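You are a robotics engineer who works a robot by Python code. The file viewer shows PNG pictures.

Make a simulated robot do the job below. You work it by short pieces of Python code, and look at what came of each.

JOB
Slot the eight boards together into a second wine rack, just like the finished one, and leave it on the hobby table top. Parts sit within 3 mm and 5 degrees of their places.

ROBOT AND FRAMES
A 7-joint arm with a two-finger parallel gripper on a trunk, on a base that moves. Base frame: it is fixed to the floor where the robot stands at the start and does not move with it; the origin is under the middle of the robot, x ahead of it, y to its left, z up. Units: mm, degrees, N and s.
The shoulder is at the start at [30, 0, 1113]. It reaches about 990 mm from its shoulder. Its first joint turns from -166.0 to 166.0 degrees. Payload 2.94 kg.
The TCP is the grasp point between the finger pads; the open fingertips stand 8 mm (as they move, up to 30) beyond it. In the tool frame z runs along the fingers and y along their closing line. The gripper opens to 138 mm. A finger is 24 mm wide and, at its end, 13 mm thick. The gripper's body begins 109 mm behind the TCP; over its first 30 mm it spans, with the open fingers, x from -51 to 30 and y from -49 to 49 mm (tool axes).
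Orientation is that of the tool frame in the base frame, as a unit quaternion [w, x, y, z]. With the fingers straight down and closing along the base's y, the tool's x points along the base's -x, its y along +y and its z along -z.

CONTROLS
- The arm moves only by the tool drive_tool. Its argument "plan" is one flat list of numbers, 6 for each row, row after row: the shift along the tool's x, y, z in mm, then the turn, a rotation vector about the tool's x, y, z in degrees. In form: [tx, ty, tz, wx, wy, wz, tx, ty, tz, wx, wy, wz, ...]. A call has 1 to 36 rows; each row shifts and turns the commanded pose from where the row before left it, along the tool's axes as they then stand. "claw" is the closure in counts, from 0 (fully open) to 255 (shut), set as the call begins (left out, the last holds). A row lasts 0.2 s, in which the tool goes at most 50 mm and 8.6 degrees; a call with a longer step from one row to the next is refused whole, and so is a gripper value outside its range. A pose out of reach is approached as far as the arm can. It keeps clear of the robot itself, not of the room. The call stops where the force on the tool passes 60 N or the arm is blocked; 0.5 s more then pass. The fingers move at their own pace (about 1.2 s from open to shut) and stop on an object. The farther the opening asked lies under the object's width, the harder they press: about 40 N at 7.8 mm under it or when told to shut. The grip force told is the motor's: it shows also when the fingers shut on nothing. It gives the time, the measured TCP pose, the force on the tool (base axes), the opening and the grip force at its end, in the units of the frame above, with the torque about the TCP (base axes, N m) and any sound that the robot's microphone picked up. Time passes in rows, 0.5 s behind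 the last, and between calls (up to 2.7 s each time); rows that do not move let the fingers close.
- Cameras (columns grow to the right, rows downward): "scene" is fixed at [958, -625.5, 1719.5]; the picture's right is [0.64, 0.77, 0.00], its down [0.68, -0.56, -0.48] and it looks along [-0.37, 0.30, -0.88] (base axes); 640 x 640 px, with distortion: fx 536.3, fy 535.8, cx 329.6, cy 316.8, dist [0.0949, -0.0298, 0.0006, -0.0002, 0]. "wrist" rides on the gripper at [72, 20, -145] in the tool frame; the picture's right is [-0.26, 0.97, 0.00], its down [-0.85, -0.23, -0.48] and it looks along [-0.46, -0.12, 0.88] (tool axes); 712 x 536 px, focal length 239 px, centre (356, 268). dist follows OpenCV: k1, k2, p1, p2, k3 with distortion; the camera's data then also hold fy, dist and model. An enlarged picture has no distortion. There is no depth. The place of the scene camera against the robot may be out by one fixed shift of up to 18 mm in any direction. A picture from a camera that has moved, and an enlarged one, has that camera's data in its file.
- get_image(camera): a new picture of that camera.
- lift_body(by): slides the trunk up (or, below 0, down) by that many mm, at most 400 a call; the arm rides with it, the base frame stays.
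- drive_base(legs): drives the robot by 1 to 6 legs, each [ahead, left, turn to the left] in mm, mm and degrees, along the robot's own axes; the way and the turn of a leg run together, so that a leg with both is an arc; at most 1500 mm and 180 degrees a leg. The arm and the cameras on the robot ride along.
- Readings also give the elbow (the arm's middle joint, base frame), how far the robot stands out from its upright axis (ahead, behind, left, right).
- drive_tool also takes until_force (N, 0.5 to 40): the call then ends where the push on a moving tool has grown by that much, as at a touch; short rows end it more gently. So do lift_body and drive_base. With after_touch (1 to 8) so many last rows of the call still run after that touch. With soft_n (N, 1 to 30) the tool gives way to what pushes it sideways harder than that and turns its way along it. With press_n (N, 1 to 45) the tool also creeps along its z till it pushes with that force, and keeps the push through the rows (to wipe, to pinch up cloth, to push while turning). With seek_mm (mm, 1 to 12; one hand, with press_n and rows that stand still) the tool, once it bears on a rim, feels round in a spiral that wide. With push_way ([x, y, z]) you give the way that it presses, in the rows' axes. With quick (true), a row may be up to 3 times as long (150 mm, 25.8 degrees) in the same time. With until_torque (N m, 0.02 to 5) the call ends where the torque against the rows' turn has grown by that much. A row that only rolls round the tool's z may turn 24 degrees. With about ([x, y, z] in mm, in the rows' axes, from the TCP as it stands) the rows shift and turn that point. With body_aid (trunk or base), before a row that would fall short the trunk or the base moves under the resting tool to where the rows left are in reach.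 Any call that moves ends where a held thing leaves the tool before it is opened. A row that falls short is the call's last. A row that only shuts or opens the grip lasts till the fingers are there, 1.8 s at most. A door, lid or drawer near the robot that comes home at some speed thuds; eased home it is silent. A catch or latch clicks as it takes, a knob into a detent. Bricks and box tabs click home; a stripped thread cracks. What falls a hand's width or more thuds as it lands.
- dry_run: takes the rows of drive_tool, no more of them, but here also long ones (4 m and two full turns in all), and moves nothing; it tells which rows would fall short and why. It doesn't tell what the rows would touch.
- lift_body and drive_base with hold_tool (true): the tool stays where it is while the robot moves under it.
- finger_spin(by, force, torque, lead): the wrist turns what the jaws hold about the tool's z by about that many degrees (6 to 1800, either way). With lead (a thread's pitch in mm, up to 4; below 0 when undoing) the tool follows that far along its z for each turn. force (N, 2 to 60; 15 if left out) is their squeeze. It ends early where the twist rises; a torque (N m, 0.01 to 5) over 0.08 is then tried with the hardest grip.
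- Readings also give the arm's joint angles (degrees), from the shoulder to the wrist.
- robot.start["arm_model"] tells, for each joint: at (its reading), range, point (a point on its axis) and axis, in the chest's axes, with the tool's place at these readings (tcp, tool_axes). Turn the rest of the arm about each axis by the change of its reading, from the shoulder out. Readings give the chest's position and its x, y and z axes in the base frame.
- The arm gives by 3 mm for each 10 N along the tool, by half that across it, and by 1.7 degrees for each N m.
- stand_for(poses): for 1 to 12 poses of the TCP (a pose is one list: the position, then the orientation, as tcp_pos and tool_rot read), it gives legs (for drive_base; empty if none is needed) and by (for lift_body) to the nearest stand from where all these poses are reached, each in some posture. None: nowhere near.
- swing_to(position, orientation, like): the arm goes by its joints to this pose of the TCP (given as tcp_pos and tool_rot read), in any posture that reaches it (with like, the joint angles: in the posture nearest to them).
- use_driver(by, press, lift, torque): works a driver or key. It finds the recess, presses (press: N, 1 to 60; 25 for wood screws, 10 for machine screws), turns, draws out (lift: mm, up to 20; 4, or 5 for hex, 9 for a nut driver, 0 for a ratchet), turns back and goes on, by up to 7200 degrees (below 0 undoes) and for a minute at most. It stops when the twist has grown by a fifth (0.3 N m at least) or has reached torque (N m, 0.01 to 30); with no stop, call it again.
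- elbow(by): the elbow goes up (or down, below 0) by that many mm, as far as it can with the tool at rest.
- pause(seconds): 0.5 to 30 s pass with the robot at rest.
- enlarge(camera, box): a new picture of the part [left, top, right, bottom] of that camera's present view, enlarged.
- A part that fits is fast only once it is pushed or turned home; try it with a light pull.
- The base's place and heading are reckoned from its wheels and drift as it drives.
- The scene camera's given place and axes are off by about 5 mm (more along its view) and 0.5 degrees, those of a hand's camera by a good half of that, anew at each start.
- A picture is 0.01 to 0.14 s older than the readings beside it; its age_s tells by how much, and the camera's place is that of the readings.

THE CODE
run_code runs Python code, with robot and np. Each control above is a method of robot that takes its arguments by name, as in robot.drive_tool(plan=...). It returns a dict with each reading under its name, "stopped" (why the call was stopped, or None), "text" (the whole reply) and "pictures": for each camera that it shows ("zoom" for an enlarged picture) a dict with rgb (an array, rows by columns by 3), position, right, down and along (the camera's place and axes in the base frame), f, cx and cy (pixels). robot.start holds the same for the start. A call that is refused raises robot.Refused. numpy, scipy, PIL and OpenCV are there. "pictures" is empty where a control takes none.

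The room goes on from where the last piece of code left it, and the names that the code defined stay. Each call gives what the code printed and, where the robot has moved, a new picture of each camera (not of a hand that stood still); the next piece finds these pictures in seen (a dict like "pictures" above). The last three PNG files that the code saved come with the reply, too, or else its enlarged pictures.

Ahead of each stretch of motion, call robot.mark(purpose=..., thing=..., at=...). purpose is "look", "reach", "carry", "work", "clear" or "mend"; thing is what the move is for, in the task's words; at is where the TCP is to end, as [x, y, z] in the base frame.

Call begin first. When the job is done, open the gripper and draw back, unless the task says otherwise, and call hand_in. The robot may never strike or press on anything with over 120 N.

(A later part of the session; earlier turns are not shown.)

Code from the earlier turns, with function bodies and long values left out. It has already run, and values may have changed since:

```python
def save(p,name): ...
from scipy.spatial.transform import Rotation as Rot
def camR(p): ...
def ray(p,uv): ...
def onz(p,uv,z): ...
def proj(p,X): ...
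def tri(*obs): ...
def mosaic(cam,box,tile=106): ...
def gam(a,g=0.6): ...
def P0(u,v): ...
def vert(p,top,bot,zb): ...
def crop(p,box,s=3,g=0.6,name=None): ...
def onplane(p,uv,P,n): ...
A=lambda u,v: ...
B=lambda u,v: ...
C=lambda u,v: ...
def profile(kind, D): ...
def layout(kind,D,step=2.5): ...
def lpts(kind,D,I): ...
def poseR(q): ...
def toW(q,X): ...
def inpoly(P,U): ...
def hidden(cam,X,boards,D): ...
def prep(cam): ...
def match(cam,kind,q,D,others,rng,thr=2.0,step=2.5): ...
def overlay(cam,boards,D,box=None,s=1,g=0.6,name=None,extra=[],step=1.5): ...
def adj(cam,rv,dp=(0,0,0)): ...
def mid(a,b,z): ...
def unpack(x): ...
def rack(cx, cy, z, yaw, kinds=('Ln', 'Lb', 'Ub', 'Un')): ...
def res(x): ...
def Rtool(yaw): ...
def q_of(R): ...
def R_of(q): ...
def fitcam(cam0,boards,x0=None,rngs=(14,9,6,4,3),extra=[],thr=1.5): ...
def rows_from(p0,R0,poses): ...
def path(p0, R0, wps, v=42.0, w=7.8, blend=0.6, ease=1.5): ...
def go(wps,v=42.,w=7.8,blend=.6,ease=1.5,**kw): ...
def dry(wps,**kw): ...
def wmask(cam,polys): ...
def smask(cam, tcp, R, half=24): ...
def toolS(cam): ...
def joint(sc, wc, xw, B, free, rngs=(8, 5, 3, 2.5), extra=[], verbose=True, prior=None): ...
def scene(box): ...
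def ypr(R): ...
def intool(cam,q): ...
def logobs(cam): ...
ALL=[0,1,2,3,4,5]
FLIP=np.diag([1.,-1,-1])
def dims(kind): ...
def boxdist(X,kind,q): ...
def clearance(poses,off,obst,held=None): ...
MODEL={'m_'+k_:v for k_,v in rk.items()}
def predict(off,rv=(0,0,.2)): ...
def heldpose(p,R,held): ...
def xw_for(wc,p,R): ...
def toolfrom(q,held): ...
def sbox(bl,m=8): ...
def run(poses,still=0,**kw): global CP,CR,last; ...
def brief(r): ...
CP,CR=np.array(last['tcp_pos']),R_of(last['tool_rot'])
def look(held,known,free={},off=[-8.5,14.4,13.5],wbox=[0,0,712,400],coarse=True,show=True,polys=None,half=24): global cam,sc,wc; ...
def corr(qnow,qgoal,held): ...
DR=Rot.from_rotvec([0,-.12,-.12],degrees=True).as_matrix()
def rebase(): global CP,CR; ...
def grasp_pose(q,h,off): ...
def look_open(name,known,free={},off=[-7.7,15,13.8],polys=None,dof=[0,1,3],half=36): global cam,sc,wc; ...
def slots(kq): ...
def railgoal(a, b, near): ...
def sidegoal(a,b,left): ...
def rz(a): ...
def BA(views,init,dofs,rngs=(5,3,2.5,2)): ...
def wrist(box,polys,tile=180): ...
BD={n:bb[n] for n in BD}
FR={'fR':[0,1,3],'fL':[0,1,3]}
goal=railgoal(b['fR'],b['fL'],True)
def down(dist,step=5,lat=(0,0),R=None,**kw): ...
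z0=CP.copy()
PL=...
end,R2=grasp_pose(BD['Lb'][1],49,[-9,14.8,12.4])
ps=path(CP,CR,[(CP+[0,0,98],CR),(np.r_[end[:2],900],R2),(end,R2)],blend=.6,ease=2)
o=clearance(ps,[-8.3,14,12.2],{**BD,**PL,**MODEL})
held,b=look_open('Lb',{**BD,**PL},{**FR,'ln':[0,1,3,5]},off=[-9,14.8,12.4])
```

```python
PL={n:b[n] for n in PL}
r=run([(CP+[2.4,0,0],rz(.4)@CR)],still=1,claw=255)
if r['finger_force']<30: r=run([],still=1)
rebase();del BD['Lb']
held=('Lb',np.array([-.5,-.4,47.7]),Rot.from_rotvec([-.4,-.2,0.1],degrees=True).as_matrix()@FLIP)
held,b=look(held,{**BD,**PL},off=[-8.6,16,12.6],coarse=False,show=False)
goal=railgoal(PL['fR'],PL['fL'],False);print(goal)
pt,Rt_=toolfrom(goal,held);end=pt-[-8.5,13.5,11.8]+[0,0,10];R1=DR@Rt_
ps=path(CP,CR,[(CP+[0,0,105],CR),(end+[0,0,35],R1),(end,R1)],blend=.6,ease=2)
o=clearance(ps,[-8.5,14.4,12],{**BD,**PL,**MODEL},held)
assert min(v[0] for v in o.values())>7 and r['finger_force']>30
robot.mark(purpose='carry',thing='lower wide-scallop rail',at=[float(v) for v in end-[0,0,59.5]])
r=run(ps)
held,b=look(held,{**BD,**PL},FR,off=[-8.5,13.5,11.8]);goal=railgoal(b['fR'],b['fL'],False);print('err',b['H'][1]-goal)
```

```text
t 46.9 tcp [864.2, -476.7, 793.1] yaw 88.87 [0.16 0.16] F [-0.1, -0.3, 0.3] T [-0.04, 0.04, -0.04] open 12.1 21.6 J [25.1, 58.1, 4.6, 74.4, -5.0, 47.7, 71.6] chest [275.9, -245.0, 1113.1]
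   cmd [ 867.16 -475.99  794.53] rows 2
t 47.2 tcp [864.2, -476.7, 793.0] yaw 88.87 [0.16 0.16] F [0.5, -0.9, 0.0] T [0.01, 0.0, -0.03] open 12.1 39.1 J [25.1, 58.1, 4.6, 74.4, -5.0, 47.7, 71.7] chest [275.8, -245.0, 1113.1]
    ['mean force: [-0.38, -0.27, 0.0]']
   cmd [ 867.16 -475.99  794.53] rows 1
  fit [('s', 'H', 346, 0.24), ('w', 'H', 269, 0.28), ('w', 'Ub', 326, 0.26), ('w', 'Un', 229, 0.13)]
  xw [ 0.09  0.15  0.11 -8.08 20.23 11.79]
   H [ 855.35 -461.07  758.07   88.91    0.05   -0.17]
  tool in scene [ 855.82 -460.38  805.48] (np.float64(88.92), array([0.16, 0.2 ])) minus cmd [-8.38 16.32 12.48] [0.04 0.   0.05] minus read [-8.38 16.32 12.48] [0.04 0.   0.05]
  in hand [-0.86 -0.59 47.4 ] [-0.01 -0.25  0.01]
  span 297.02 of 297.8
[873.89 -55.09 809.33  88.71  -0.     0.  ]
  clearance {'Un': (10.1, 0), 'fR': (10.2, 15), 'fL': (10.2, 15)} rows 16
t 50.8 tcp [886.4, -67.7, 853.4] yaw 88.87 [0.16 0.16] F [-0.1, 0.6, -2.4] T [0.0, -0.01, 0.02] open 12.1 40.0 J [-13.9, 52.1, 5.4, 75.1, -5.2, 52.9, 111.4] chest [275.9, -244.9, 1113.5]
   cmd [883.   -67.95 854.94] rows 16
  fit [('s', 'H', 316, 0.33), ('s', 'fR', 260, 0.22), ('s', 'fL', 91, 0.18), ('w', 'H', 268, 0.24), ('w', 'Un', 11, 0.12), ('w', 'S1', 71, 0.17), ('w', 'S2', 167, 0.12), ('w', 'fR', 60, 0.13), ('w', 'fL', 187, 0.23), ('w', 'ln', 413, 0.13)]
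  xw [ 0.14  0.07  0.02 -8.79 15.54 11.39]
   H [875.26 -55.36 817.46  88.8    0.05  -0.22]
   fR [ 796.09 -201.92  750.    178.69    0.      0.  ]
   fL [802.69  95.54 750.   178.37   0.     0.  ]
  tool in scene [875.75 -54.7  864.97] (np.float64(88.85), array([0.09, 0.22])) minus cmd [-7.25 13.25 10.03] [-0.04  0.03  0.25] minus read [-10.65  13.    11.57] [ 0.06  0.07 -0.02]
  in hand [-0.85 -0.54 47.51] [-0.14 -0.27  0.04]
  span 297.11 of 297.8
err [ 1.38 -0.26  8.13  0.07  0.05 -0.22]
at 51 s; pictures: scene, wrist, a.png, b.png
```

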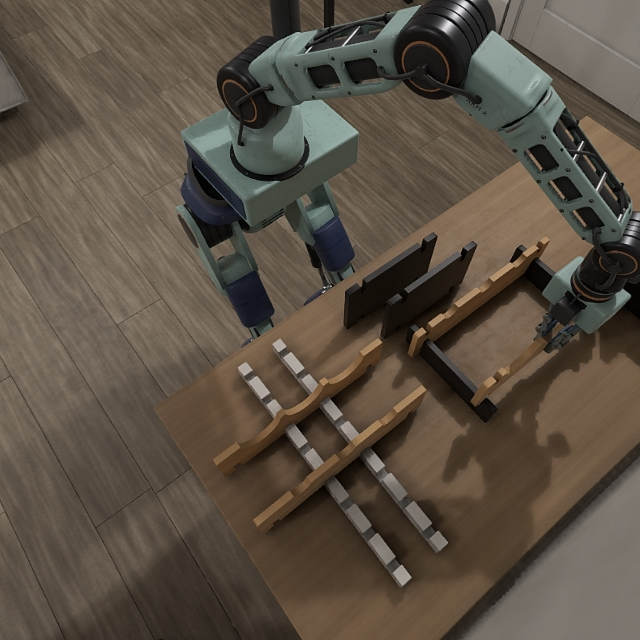

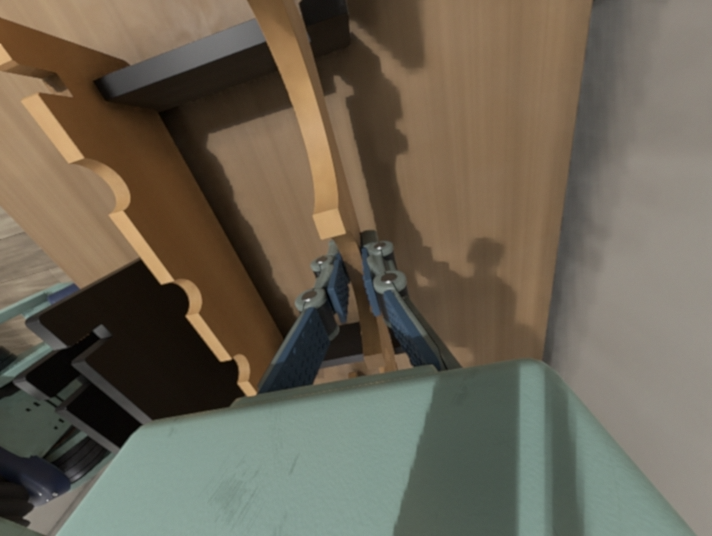

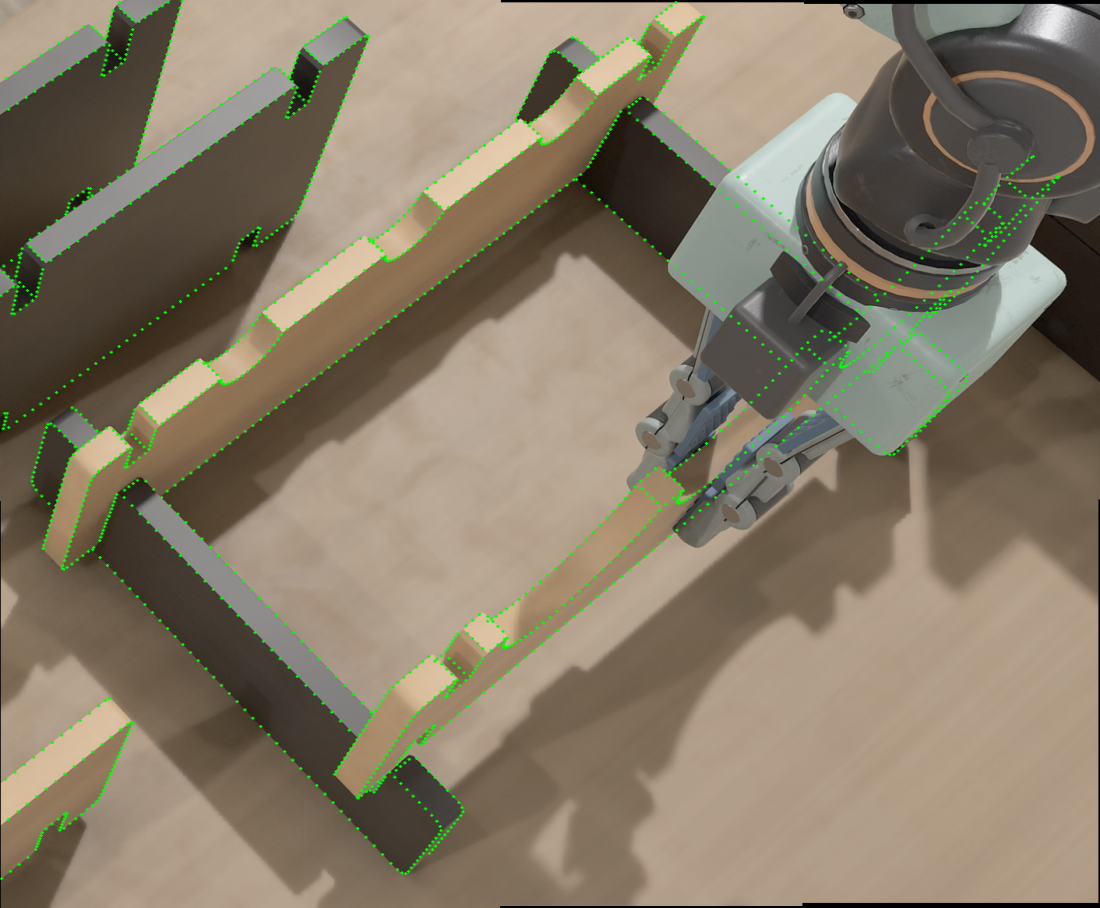

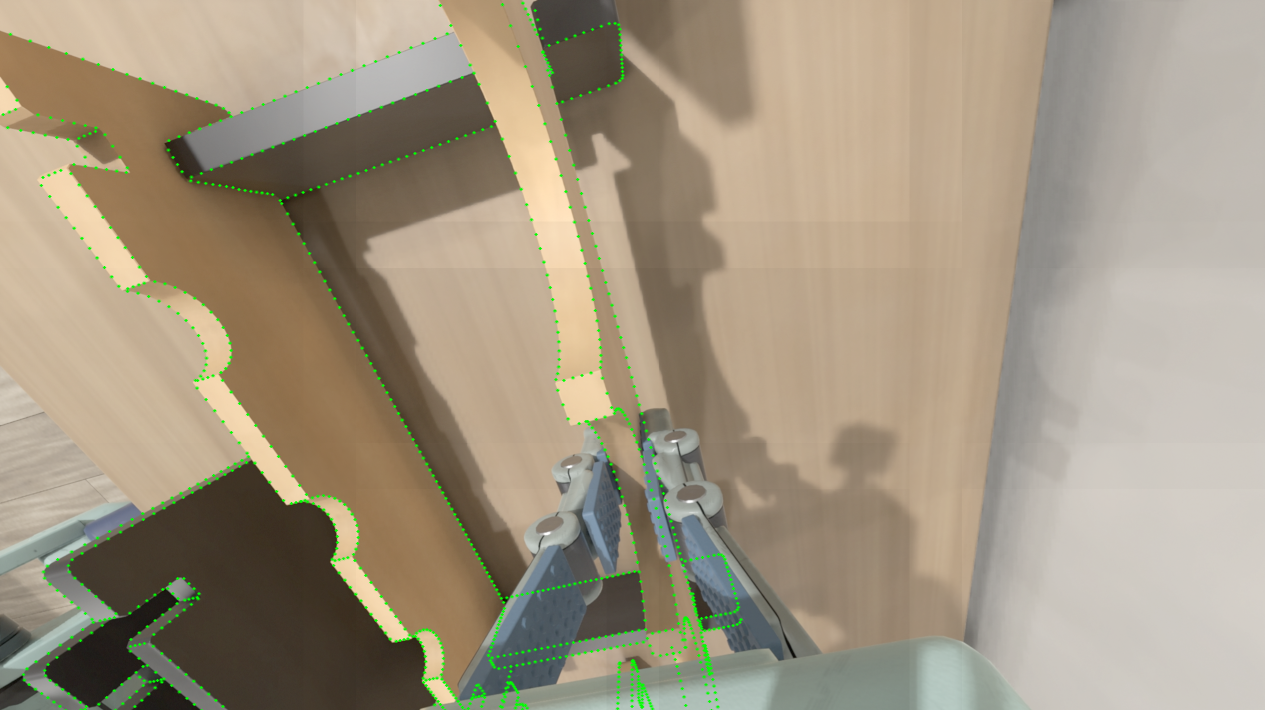

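```python
p1,R1=corr(b['H'][1],goal,held)
r=run([(p1+[0,0,5],R1),(p1+[0,0,2.5],R1)])
held,b=look(held,{**BD,**PL},FR,off=[-9.5,13.2,11.6],coarse=False,show=False);goal=railgoal(b['fR'],b['fL'],False);e=b['H'][1]-goal;print('err',e)
if max(abs(e[:2]))<.8 and abs(e[3])<.25:
    robot.mark(purpose='work',thing='lower wide-scallop rail',at=[884,-68,795])
    r=down(e[2]+49.6+3.5,lat=-e[:2]*.7,until_force=14)
    held,b=look(held,{**BD,**PL},{**FR,'ln':[0,1,2,3,5]},off=[-9.5,13.2,11.6]);print('err',b['H'][1]-goal)
```

```text
t 51.6 tcp [883.4, -66.6, 848.6] yaw 88.22 [0.08 0.24] F [-0.9, 0.1, -1.6] T [-0.01, 0.0, 0.01] open 12.1 40.1 J [-14.1, 52.3, 5.2, 75.5, -5.1, 52.2, 111.9] chest [276.1, -244.9, 1113.4]
   cmd [881.8  -67.74 849.31] rows 2
  fit [('s', 'H', 310, 0.27), ('s', 'fR', 260, 0.19), ('s', 'fL', 85, 0.17), ('w', 'H', 272, 0.23), ('w', 'Un', 3, 0.18), ('w', 'S1', 52, 0.15), ('w', 'S2', 160, 0.14), ('w', 'fR', 64, 0.13), ('w', 'fL', 184, 0.21), ('w', 'ln', 396, 0.11)]
  xw [ 0.1   0.18  0.09 -8.53 16.65 11.38]
   H [874.01 -54.93 812.61  88.29   0.01  -0.23]
   fR [ 796.11 -201.92  750.    178.7     0.      0.  ]
   fL [802.69  95.54 750.   178.38   0.     0.  ]
  tool in scene [874.49 -54.32 860.13] (np.float64(88.34), array([0.11, 0.24])) minus cmd [-7.31 13.42 10.81] [-0.07 -0.21 -0.19] minus read [-8.91 12.28 11.53] [ 0.   -0.02  0.12]
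  in hand [-0.83 -0.55 47.51] [-0.13 -0.26  0.05]
  span 297.12 of 297.8
err [ 0.12  0.16  3.28 -0.44  0.01 -0.23]
at 52 s; pictures: scene, wrist, a.png
```

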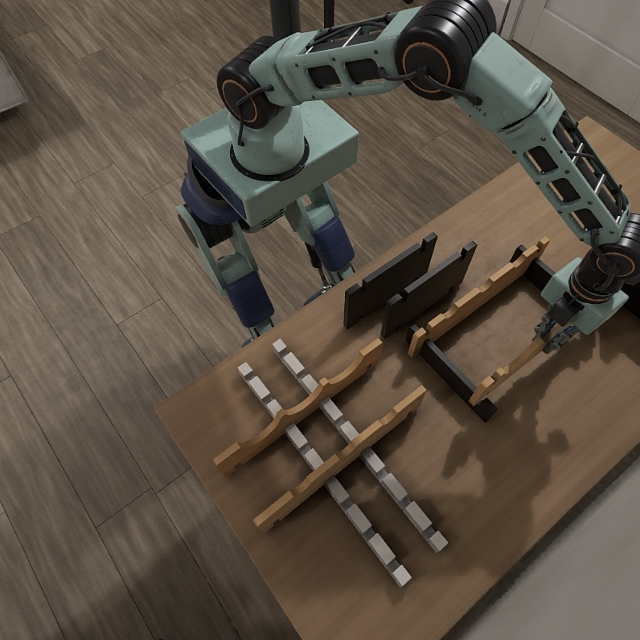

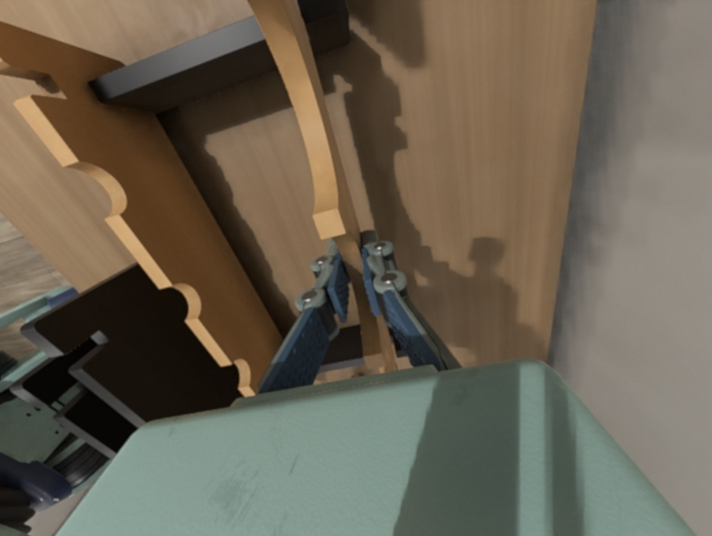

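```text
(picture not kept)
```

```python
robot.mark(purpose='work',thing='lower wide-scallop rail',at=[884,-68,795])
R1=rz(.22)@CR
ps=[(CP+[0,0,-d_],R1) for d_ in (1,3,6,10,15,20,25,30,35,40,45,50,54,57.5)]
r=run(ps,until_force=16)
held,b=look(held,{**BD,**PL},{**FR,'ln':[0,1,2,3,5]},off=[-9.5,13.2,11.6]);print('err',b['H'][1]-goal)
```

```text
t 54.7 tcp [883.7, -66.5, 796.0] yaw 88.70 [0.08 0.08] F [-2.2, -1.1, 7.5] T [0.12, 0.07, 0.09] open 12.1 39.9 J [-13.8, 57.9, 5.8, 74.7, -6.5, 47.7, 112.3] chest [276.2, -245.3, 1114.5]
   cmd [881.8  -67.74 791.81] rows 14
  fit [('s', 'H', 289, 0.23), ('s', 'fR', 261, 0.22), ('s', 'fL', 90, 0.18), ('s', 'ln', 561, 0.11), ('w', 'H', 258, 0.23), ('w', 'S2', 25, 0.09), ('w', 'fR', 17, 0.03), ('w', 'fL', 109, 0.18), ('w', 'ln', 216, 0.17)]
  xw [ 0.1   0.14  0.14 -8.67 16.83 11.47]
   H [873.74 -54.39 759.88  88.72  -0.05  -0.29]
   fR [ 796.04 -201.83  750.    178.74    0.      0.  ]
   fL [802.71  96.03 750.   178.7    0.     0.  ]
   ln [725.1  -51.1  759.74  88.72  -0.05  -0.  ]
  tool in scene [874.11 -53.88 807.14] (np.float64(88.79), array([0.14, 0.3 ])) minus cmd [-7.7  13.86 15.33] [-0.01 -0.24  0.04] minus read [-9.59 12.62 11.14] [ 0.22 -0.05  0.09]
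  in hand [-0.77 -0.46 47.25] [-0.17 -0.25  0.08]
err [ -0.15   0.7  -49.45  -0.02  -0.05  -0.29]
at 55 s; pictures: scene, wrist, a.png, b.png
```

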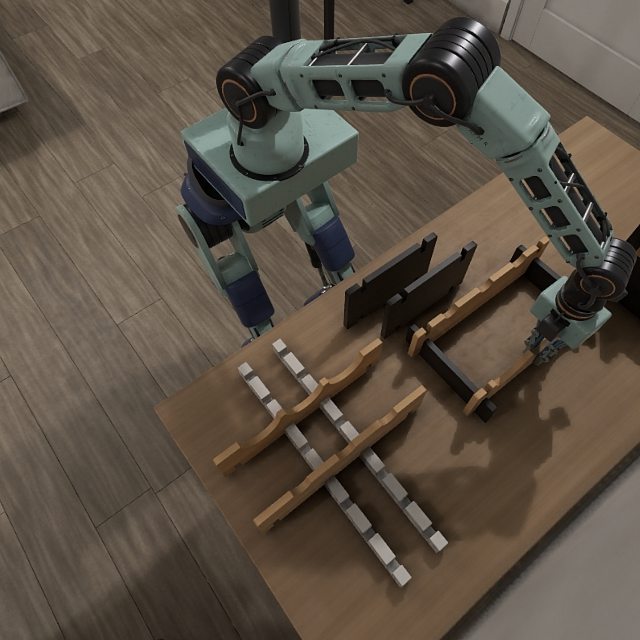

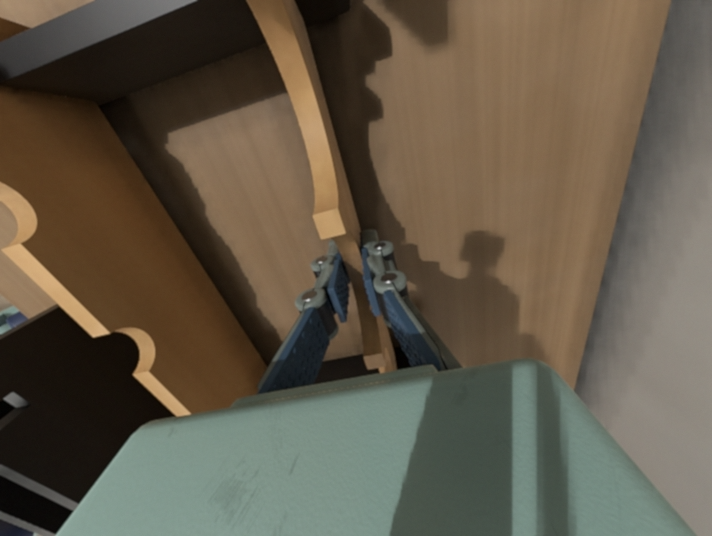

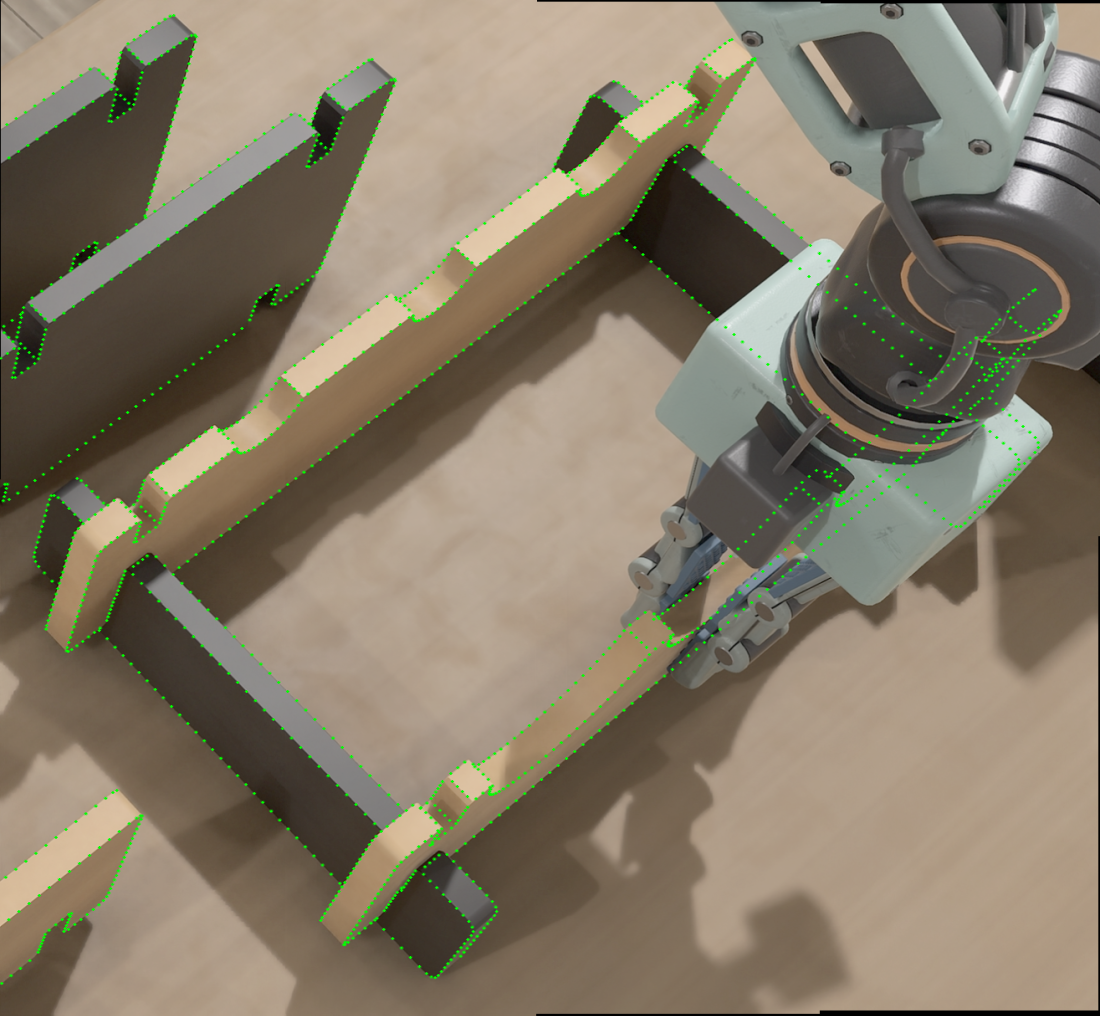

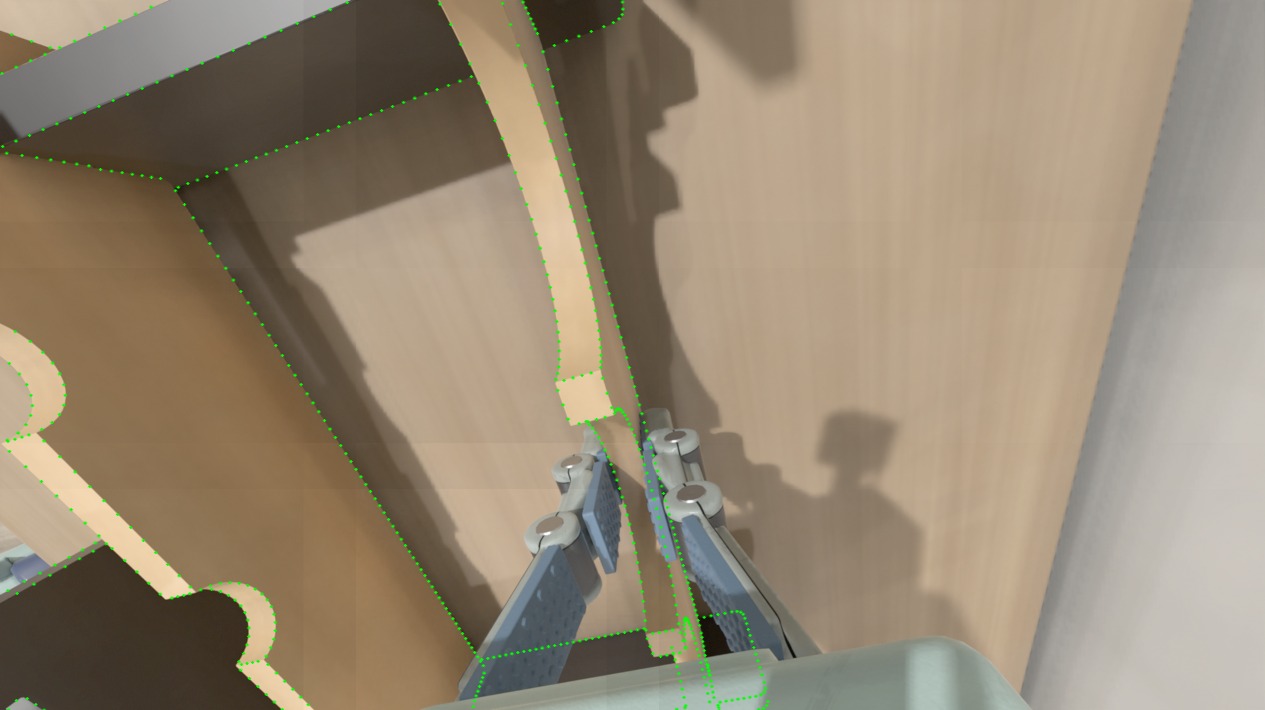

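```python
PL={n:b[n] for n in PL};PL['lf']=b['H']
robot.mark(purpose='clear',thing='lower wide-scallop rail',at=[884,-67,900])
r=run([(CP+[0,0,3],CR)],still=1,claw=182)
if r['opening']<30: r=run([],still=1)
rebase()
end,R2=grasp_pose(BD['S2'][1],124,[-7.3,13.5,11.8])
ps=path(CP,CR,[(CP+[0,0,110],CR),(np.r_[end[:2],960],R2),(end+[0,0,50],R2)],blend=.6,ease=2)+[(end+[0,0,z_],R2) for z_ in (35,18,6,0)]
o=clearance(ps,[-8,13.3,11.6],{**BD,**PL,**MODEL})
assert min(v[0] for v in o.values())>7
robot.mark(purpose='reach',thing='first tall side board',at=[float(v) for v in end])
r=run(ps)
LR={'ln':[0,1,3,5],'lf':[0,1,3,5]}
held,b=look_open('S2',{**BD,**PL},LR,off=[-7.3,13.5,11.8])
```

```text
t 55.4 tcp [882.6, -67.2, 793.7] yaw 88.70 [0.08 0.08] F [0.3, 0.1, 0.6] T [-0.03, 0.02, -0.03] open 39.4 0.0 J [-13.8, 57.8, 5.8, 74.9, -6.4, 47.5, 112.3] chest [275.5, -245.4, 1113.6]
   cmd [881.8  -67.74 794.81] rows 2
  clearance {'lf': (11.9, 1), 'S2': (12.9, 13), 'S1': (13.6, 15), 'ln': (29.8, 15)} rows 16
t 58.9 tcp [665.5, -140.8, 863.9] yaw 88.30 [-0.16  0.16] F [0.0, -0.3, -0.2] T [-0.01, 0.01, 0.0] open 39.4 0.1 J [-11.2, 24.4, 5.3, 127.5, -4.1, 28.3, 111.1] chest [275.5, -245.4, 1114.0]
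   cmd [ 664.59 -142.62  862.2 ] rows 16
  fit [('s', 'S2', 260, 0.31), ('s', 'ln', 556, 0.1), ('s', 'lf', 621, 0.19), ('w', 'Ub', 27, 0.73), ('w', 'Un', 116, 0.16), ('w', 'S1', 286, 0.21), ('w', 'S2', 424, 0.27), ('w', 'fR', 138, 0.23), ('w', 'ln', 253, 0.16), ('w', 'lf', 336, 0.21)]
  xw [ 0.15  0.27  0.04 -7.26 16.3  11.22]
   S2 [ 656.81 -129.26  750.     88.67    0.      0.  ]
   ln [725.1  -51.08 759.74  88.71  -0.05  -0.03]
   lf [873.69 -54.4  759.88  88.68  -0.05  -0.11]
  tool in scene [ 658.23 -128.48  875.18] (np.float64(88.38), array([-0.2 ,  0.33])) minus cmd [-6.36 14.14 12.98] [ 0.33  0.32 -0.16] minus read [-7.27 12.32 11.28] [0.16 0.04 0.08]
  in hand [ -1.53  -0.94 125.18] [-0.21 -0.32 -0.29]
at 59 s; pictures: scene, wrist, a.png
```

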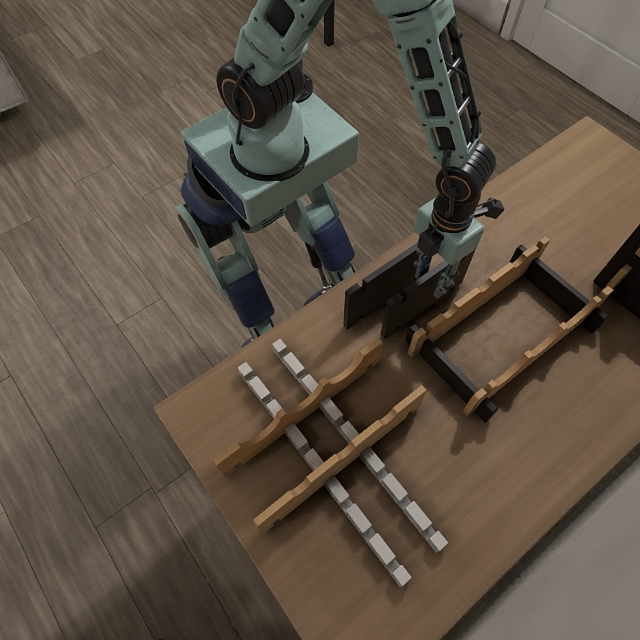

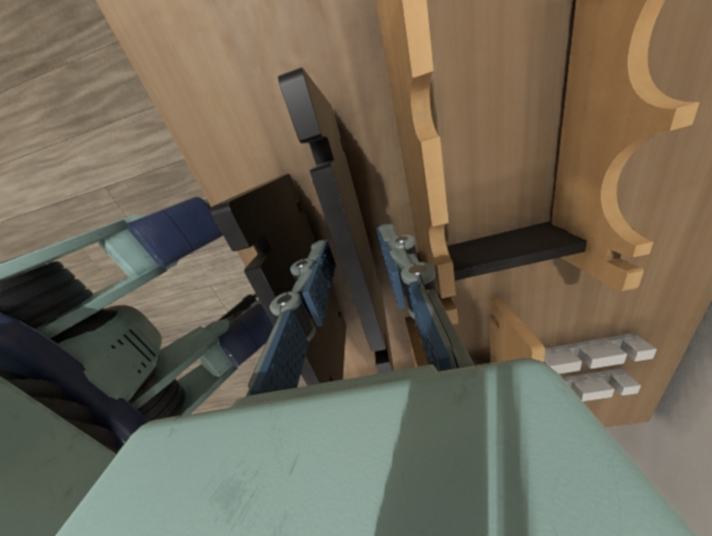

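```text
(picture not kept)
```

```python
PL={n:b[n] for n in PL}
r=run([],still=1,claw=255)
rebase();del BD['S2']
held,b=look(held,{**BD,**PL},off=[-7.3,12.5,11.3],coarse=False,show=False)
goal=sidegoal(PL['ln'],PL['lf'],True);print(goal)
pt,Rt_=toolfrom(goal,held);end=pt-[-8.7,13,11]+[0,0,11];R1=DR@Rt_
ps=path(CP,CR,[(CP+[0,0,140],CR),(end+[0,0,30],R1),(end,R1)],blend=.6,ease=2)
o=clearance(ps,[-8,12.8,11.2],{**BD,**PL,**MODEL},held)
print(robot.dry_run(plan=[float(v) for v in rows_from(CP,CR,ps).ravel()])['text'])
assert min(v[0] for v in o.values())>7 and r['finger_force']>30
robot.mark(purpose='carry',thing='first tall side board',at=[float(v) for v in end-[0,0,50]])
r=run(ps)
held,b=look(held,{**BD,**PL},LR,off=[-8.7,13,11]);goal=sidegoal(b['ln'],b['lf'],True);print('err',b['H'][1]-goal)
```

```text
t 59.9 tcp [665.6, -140.7, 863.7] yaw 88.30 [0.   0.16] F [-0.8, 0.7, 0.4] T [-0.03, -0.03, 0.03] open 12.2 40.0 J [-11.2, 24.4, 5.3, 127.5, -4.1, 28.2, 111.1] chest [275.5, -245.3, 1114.0]
    ['mean force: [-0.15, -0.14, -0.36]']
   cmd [ 664.59 -142.62  862.2 ] rows 1
  fit [('s', 'H', 284, 0.27), ('w', 'H', 320, 0.18), ('w', 'Un', 119, 0.16), ('w', 'S1', 257, 0.21), ('w', 'fR', 175, 0.21), ('w', 'ln', 333, 0.18), ('w', 'lf', 338, 0.22)]
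  xw [ 0.16  0.24  0.04 -7.33 16.22 11.25]
   H [ 656.92 -129.24  750.22   88.51   -0.03    0.44]
  tool in scene [ 658.36 -128.34  875.07] (np.float64(88.42), array([-0.14,  0.34])) minus cmd [-7.24 12.36 11.37] [0.18 0.14 0.12] minus read [-7.24 12.36 11.37] [0.18 0.14 0.12]
  in hand [ -1.67  -1.08 124.85] [ 0.28 -0.3  -0.09]
  span 148.55 of 149.02
[802.67  96.04 849.3  178.72   0.05   0.  ]
  clearance {'S1': (14.6, 0), 'fR': (26.3, 1), 'ln': (11.0, 17), 'lf': (11.3, 17)} rows 18
every row is in reach
t 64.0 tcp [809.5, 82.9, 972.3] yaw 178.51 [-0.34  0.46] F [0.0, 0.5, -1.5] T [0.01, -0.01, -0.02] open 12.2 39.9 J [-18.6, 44.5, 24.7, 71.8, -17.9, 67.5, 45.0] chest [275.6, -245.3, 1113.7]
   cmd [810.27  83.53 974.16] rows 18
  fit [('s', 'H', 384, 0.19), ('s', 'ln', 524, 0.1), ('s', 'lf', 598, 0.19), ('w', 'H', 322, 0.19), ('w', 'Ub', 172, 0.23), ('w', 'Un', 264, 0.19), ('w', 'S1', 270, 0.23), ('w', 'fR', 244, 0.23), ('w', 'fL', 106, 0.22), ('w', 'ln', 313, 0.33), ('w', 'lf', 356, 0.16)]
  xw [-0.17  0.14  0.2  -9.66 15.31 10.56]
   H [802.92  95.66 858.73 178.7   -0.17  -0.17]
   ln [725.04 -51.05 759.74  88.73  -0.05  -0.03]
   lf [873.68 -54.37 759.88  88.71  -0.05  -0.13]
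  tool in scene [802.25  95.7  983.89] (np.float64(178.69), array([-0.4 ,  0.43])) minus cmd [-8.02 12.17  9.72] [0.14 0.27 0.18] minus read [-7.25 12.8  11.59] [-0.03  0.06  0.18]
  in hand [ -1.56  -0.95 125.15] [ 0.25 -0.24 -0.01]
  span 148.57 of 149.02
err [ 0.35 -0.41  9.42 -0.03 -0.22 -0.17]
at 64 s; pictures: scene, wrist, a.png, b.png
```

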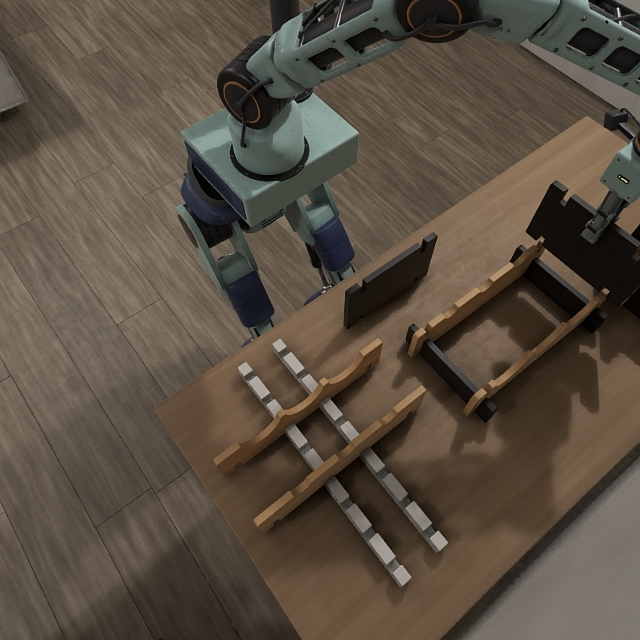

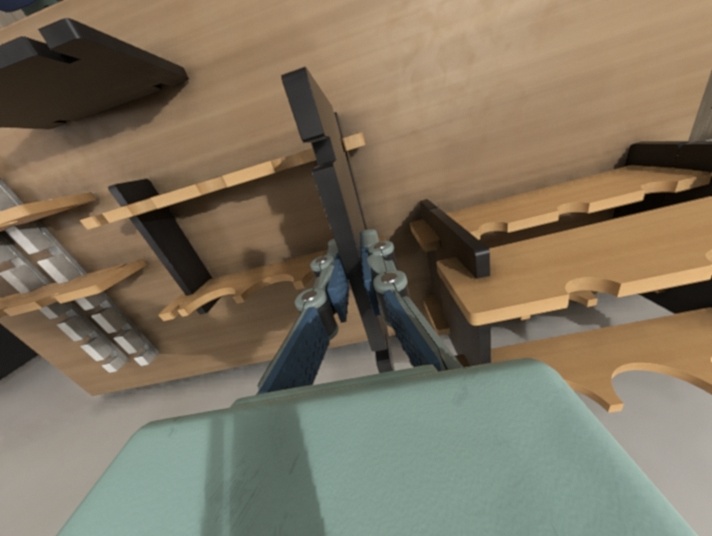

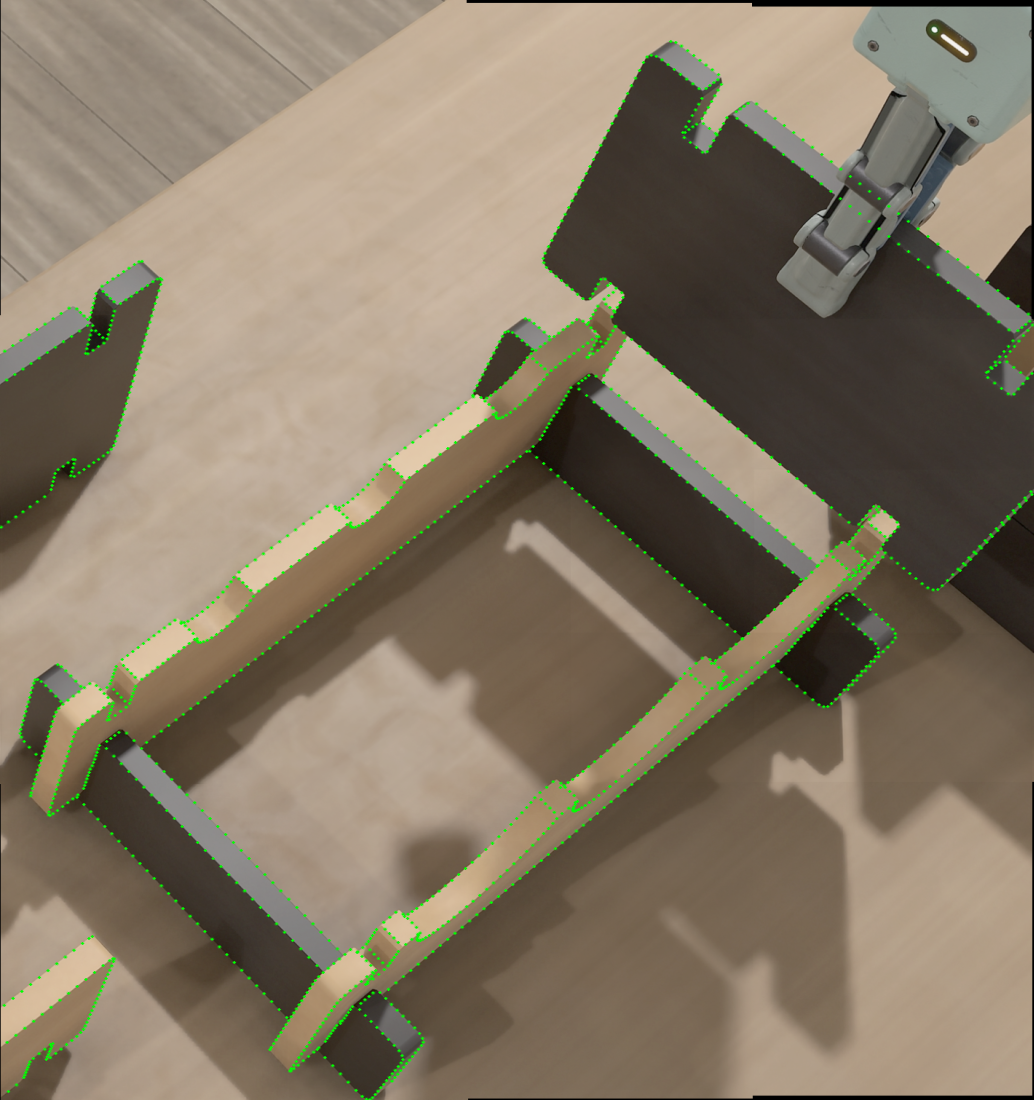

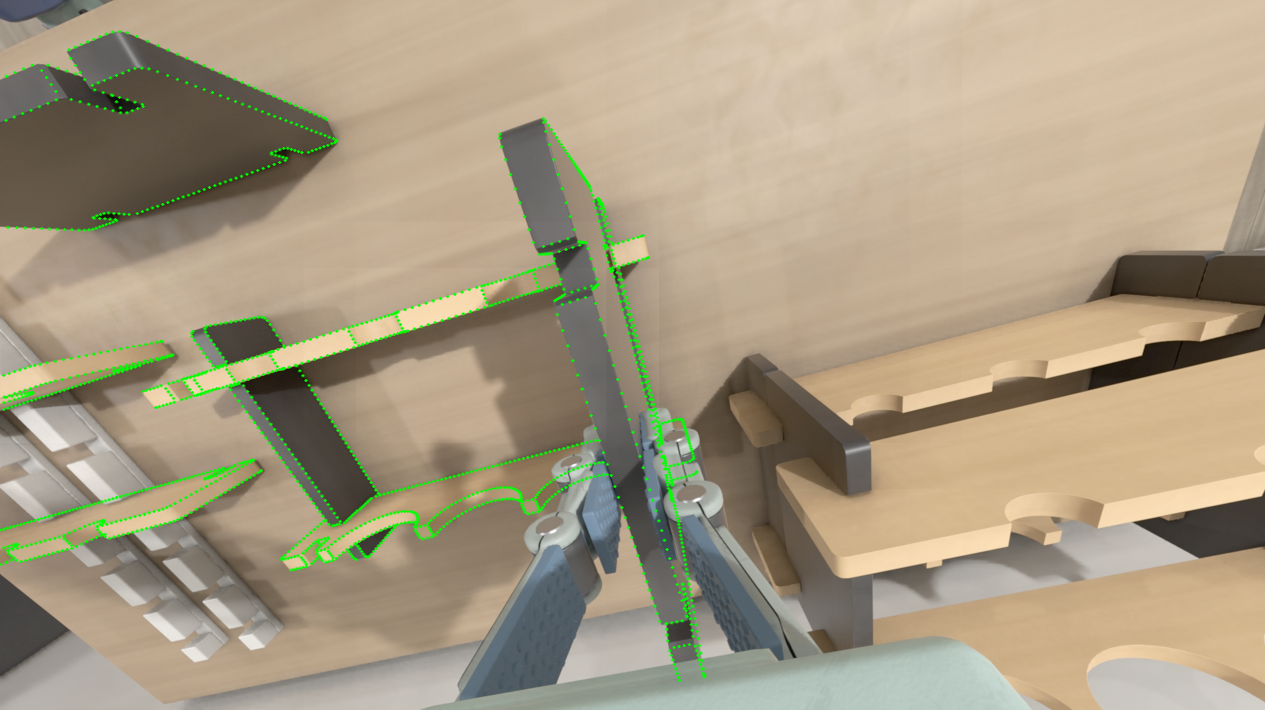

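```python
e=b['H'][1]-goal
robot.mark(purpose='work',thing='first tall side board',at=[810,84,924])
r=run([(CP+[-e[0],-e[1],-4],CR),(CP+[-e[0],-e[1],2.3-e[2]],CR)])
held,b=look(held,{**BD,**PL},LR,off=[-8,13,11.4],coarse=False,show=False);goal=sidegoal(b['ln'],b['lf'],True);e=b['H'][1]-goal;print('err',e)
if max(abs(e[:2]))<.9 and abs(e[3])<.45:
    r=down(e[2]+39.3+4.5,lat=-e[:2]*.6,until_force=16)
    held,b=look(held,{**BD,**PL},LR,off=[-8,13,11.4]);print('err',b['H'][1]-goal)
```

```text
t 64.7 tcp [810.2, 81.7, 965.4] yaw 178.51 [-0.34  0.46] F [0.2, 0.4, -1.7] T [-0.01, -0.01, 0.0] open 12.2 39.7 J [-18.7, 44.8, 24.5, 72.4, -18.0, 66.6, 45.2] chest [275.7, -245.2, 1113.7]
   cmd [809.91  83.95 967.04] rows 2
  fit [('s', 'H', 396, 0.27), ('s', 'ln', 521, 0.1), ('s', 'lf', 588, 0.17), ('w', 'H', 319, 0.16), ('w', 'Ub', 158, 0.24), ('w', 'Un', 243, 0.18), ('w', 'S1', 269, 0.25), ('w', 'fR', 242, 0.21), ('w', 'fL', 102, 0.2), ('w', 'ln', 311, 0.33), ('w', 'lf', 354, 0.16)]
  xw [-0.23  0.06  0.14 -9.61 14.84 10.74]
   H [802.19  95.8  851.74 178.61  -0.16  -0.17]
   ln [725.07 -51.07 759.74  88.73  -0.05  -0.04]
   lf [873.7  -54.36 759.88  88.7   -0.05  -0.13]
  tool in scene [801.5   95.85 976.83] (np.float64(178.62), array([-0.43,  0.44])) minus cmd [-8.42 11.9   9.79] [0.15 0.3  0.11] minus read [-8.7  14.15 11.43] [-0.03  0.09  0.1 ]
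  in hand [ -1.65  -0.96 125.07] [ 0.26 -0.28  0.01]
  span 148.63 of 149.02
err [-0.41 -0.27  2.44 -0.13 -0.21 -0.17]
t 67.0 tcp [809.3, 83.1, 923.8] yaw 178.63 [-0.34  0.35] F [-0.4, -0.7, 4.7] T [-0.03, 0.05, 0.06] open 12.2 40.0 J [-19.3, 47.7, 23.3, 74.5, -18.8, 61.6, 45.8] chest [275.1, -245.6, 1113.9]
   cmd [810.16  84.11 920.8 ] rows 10
  fit [('s', 'H', 393, 0.29), ('s', 'ln', 495, 0.1), ('s', 'lf', 553, 0.17), ('w', 'H', 276, 0.21), ('w', 'Ub', 97, 0.28), ('w', 'Un', 180, 0.24), ('w', 'S1', 158, 0.22), ('w', 'fR', 242, 0.24), ('w', 'fL', 51, 0.13), ('w', 'ln', 311, 0.31), ('w', 'lf', 347, 0.18)]
  xw [ -0.12   0.14   0.11 -10.29  15.27  10.5 ]
   H [802.64  96.17 809.96 178.65  -0.01  -0.16]
   ln [725.06 -51.06 759.74  88.72  -0.05  -0.02]
   lf [873.68 -54.42 759.88  88.7   -0.05  -0.07]
  tool in scene [801.66  96.24 935.04] (np.float64(178.69), array([-0.31,  0.46])) minus cmd [-8.5  12.13 14.24] [0.17 0.18 0.18] minus read [-7.64 13.14 11.24] [ 0.11 -0.03  0.06]
  in hand [ -1.68  -1.04 125.06] [ 0.3  -0.3   0.04]
err [  0.05   0.11 -39.34  -0.09  -0.06  -0.16]
at 67 s; pictures: scene, wrist, a.png, b.png
```

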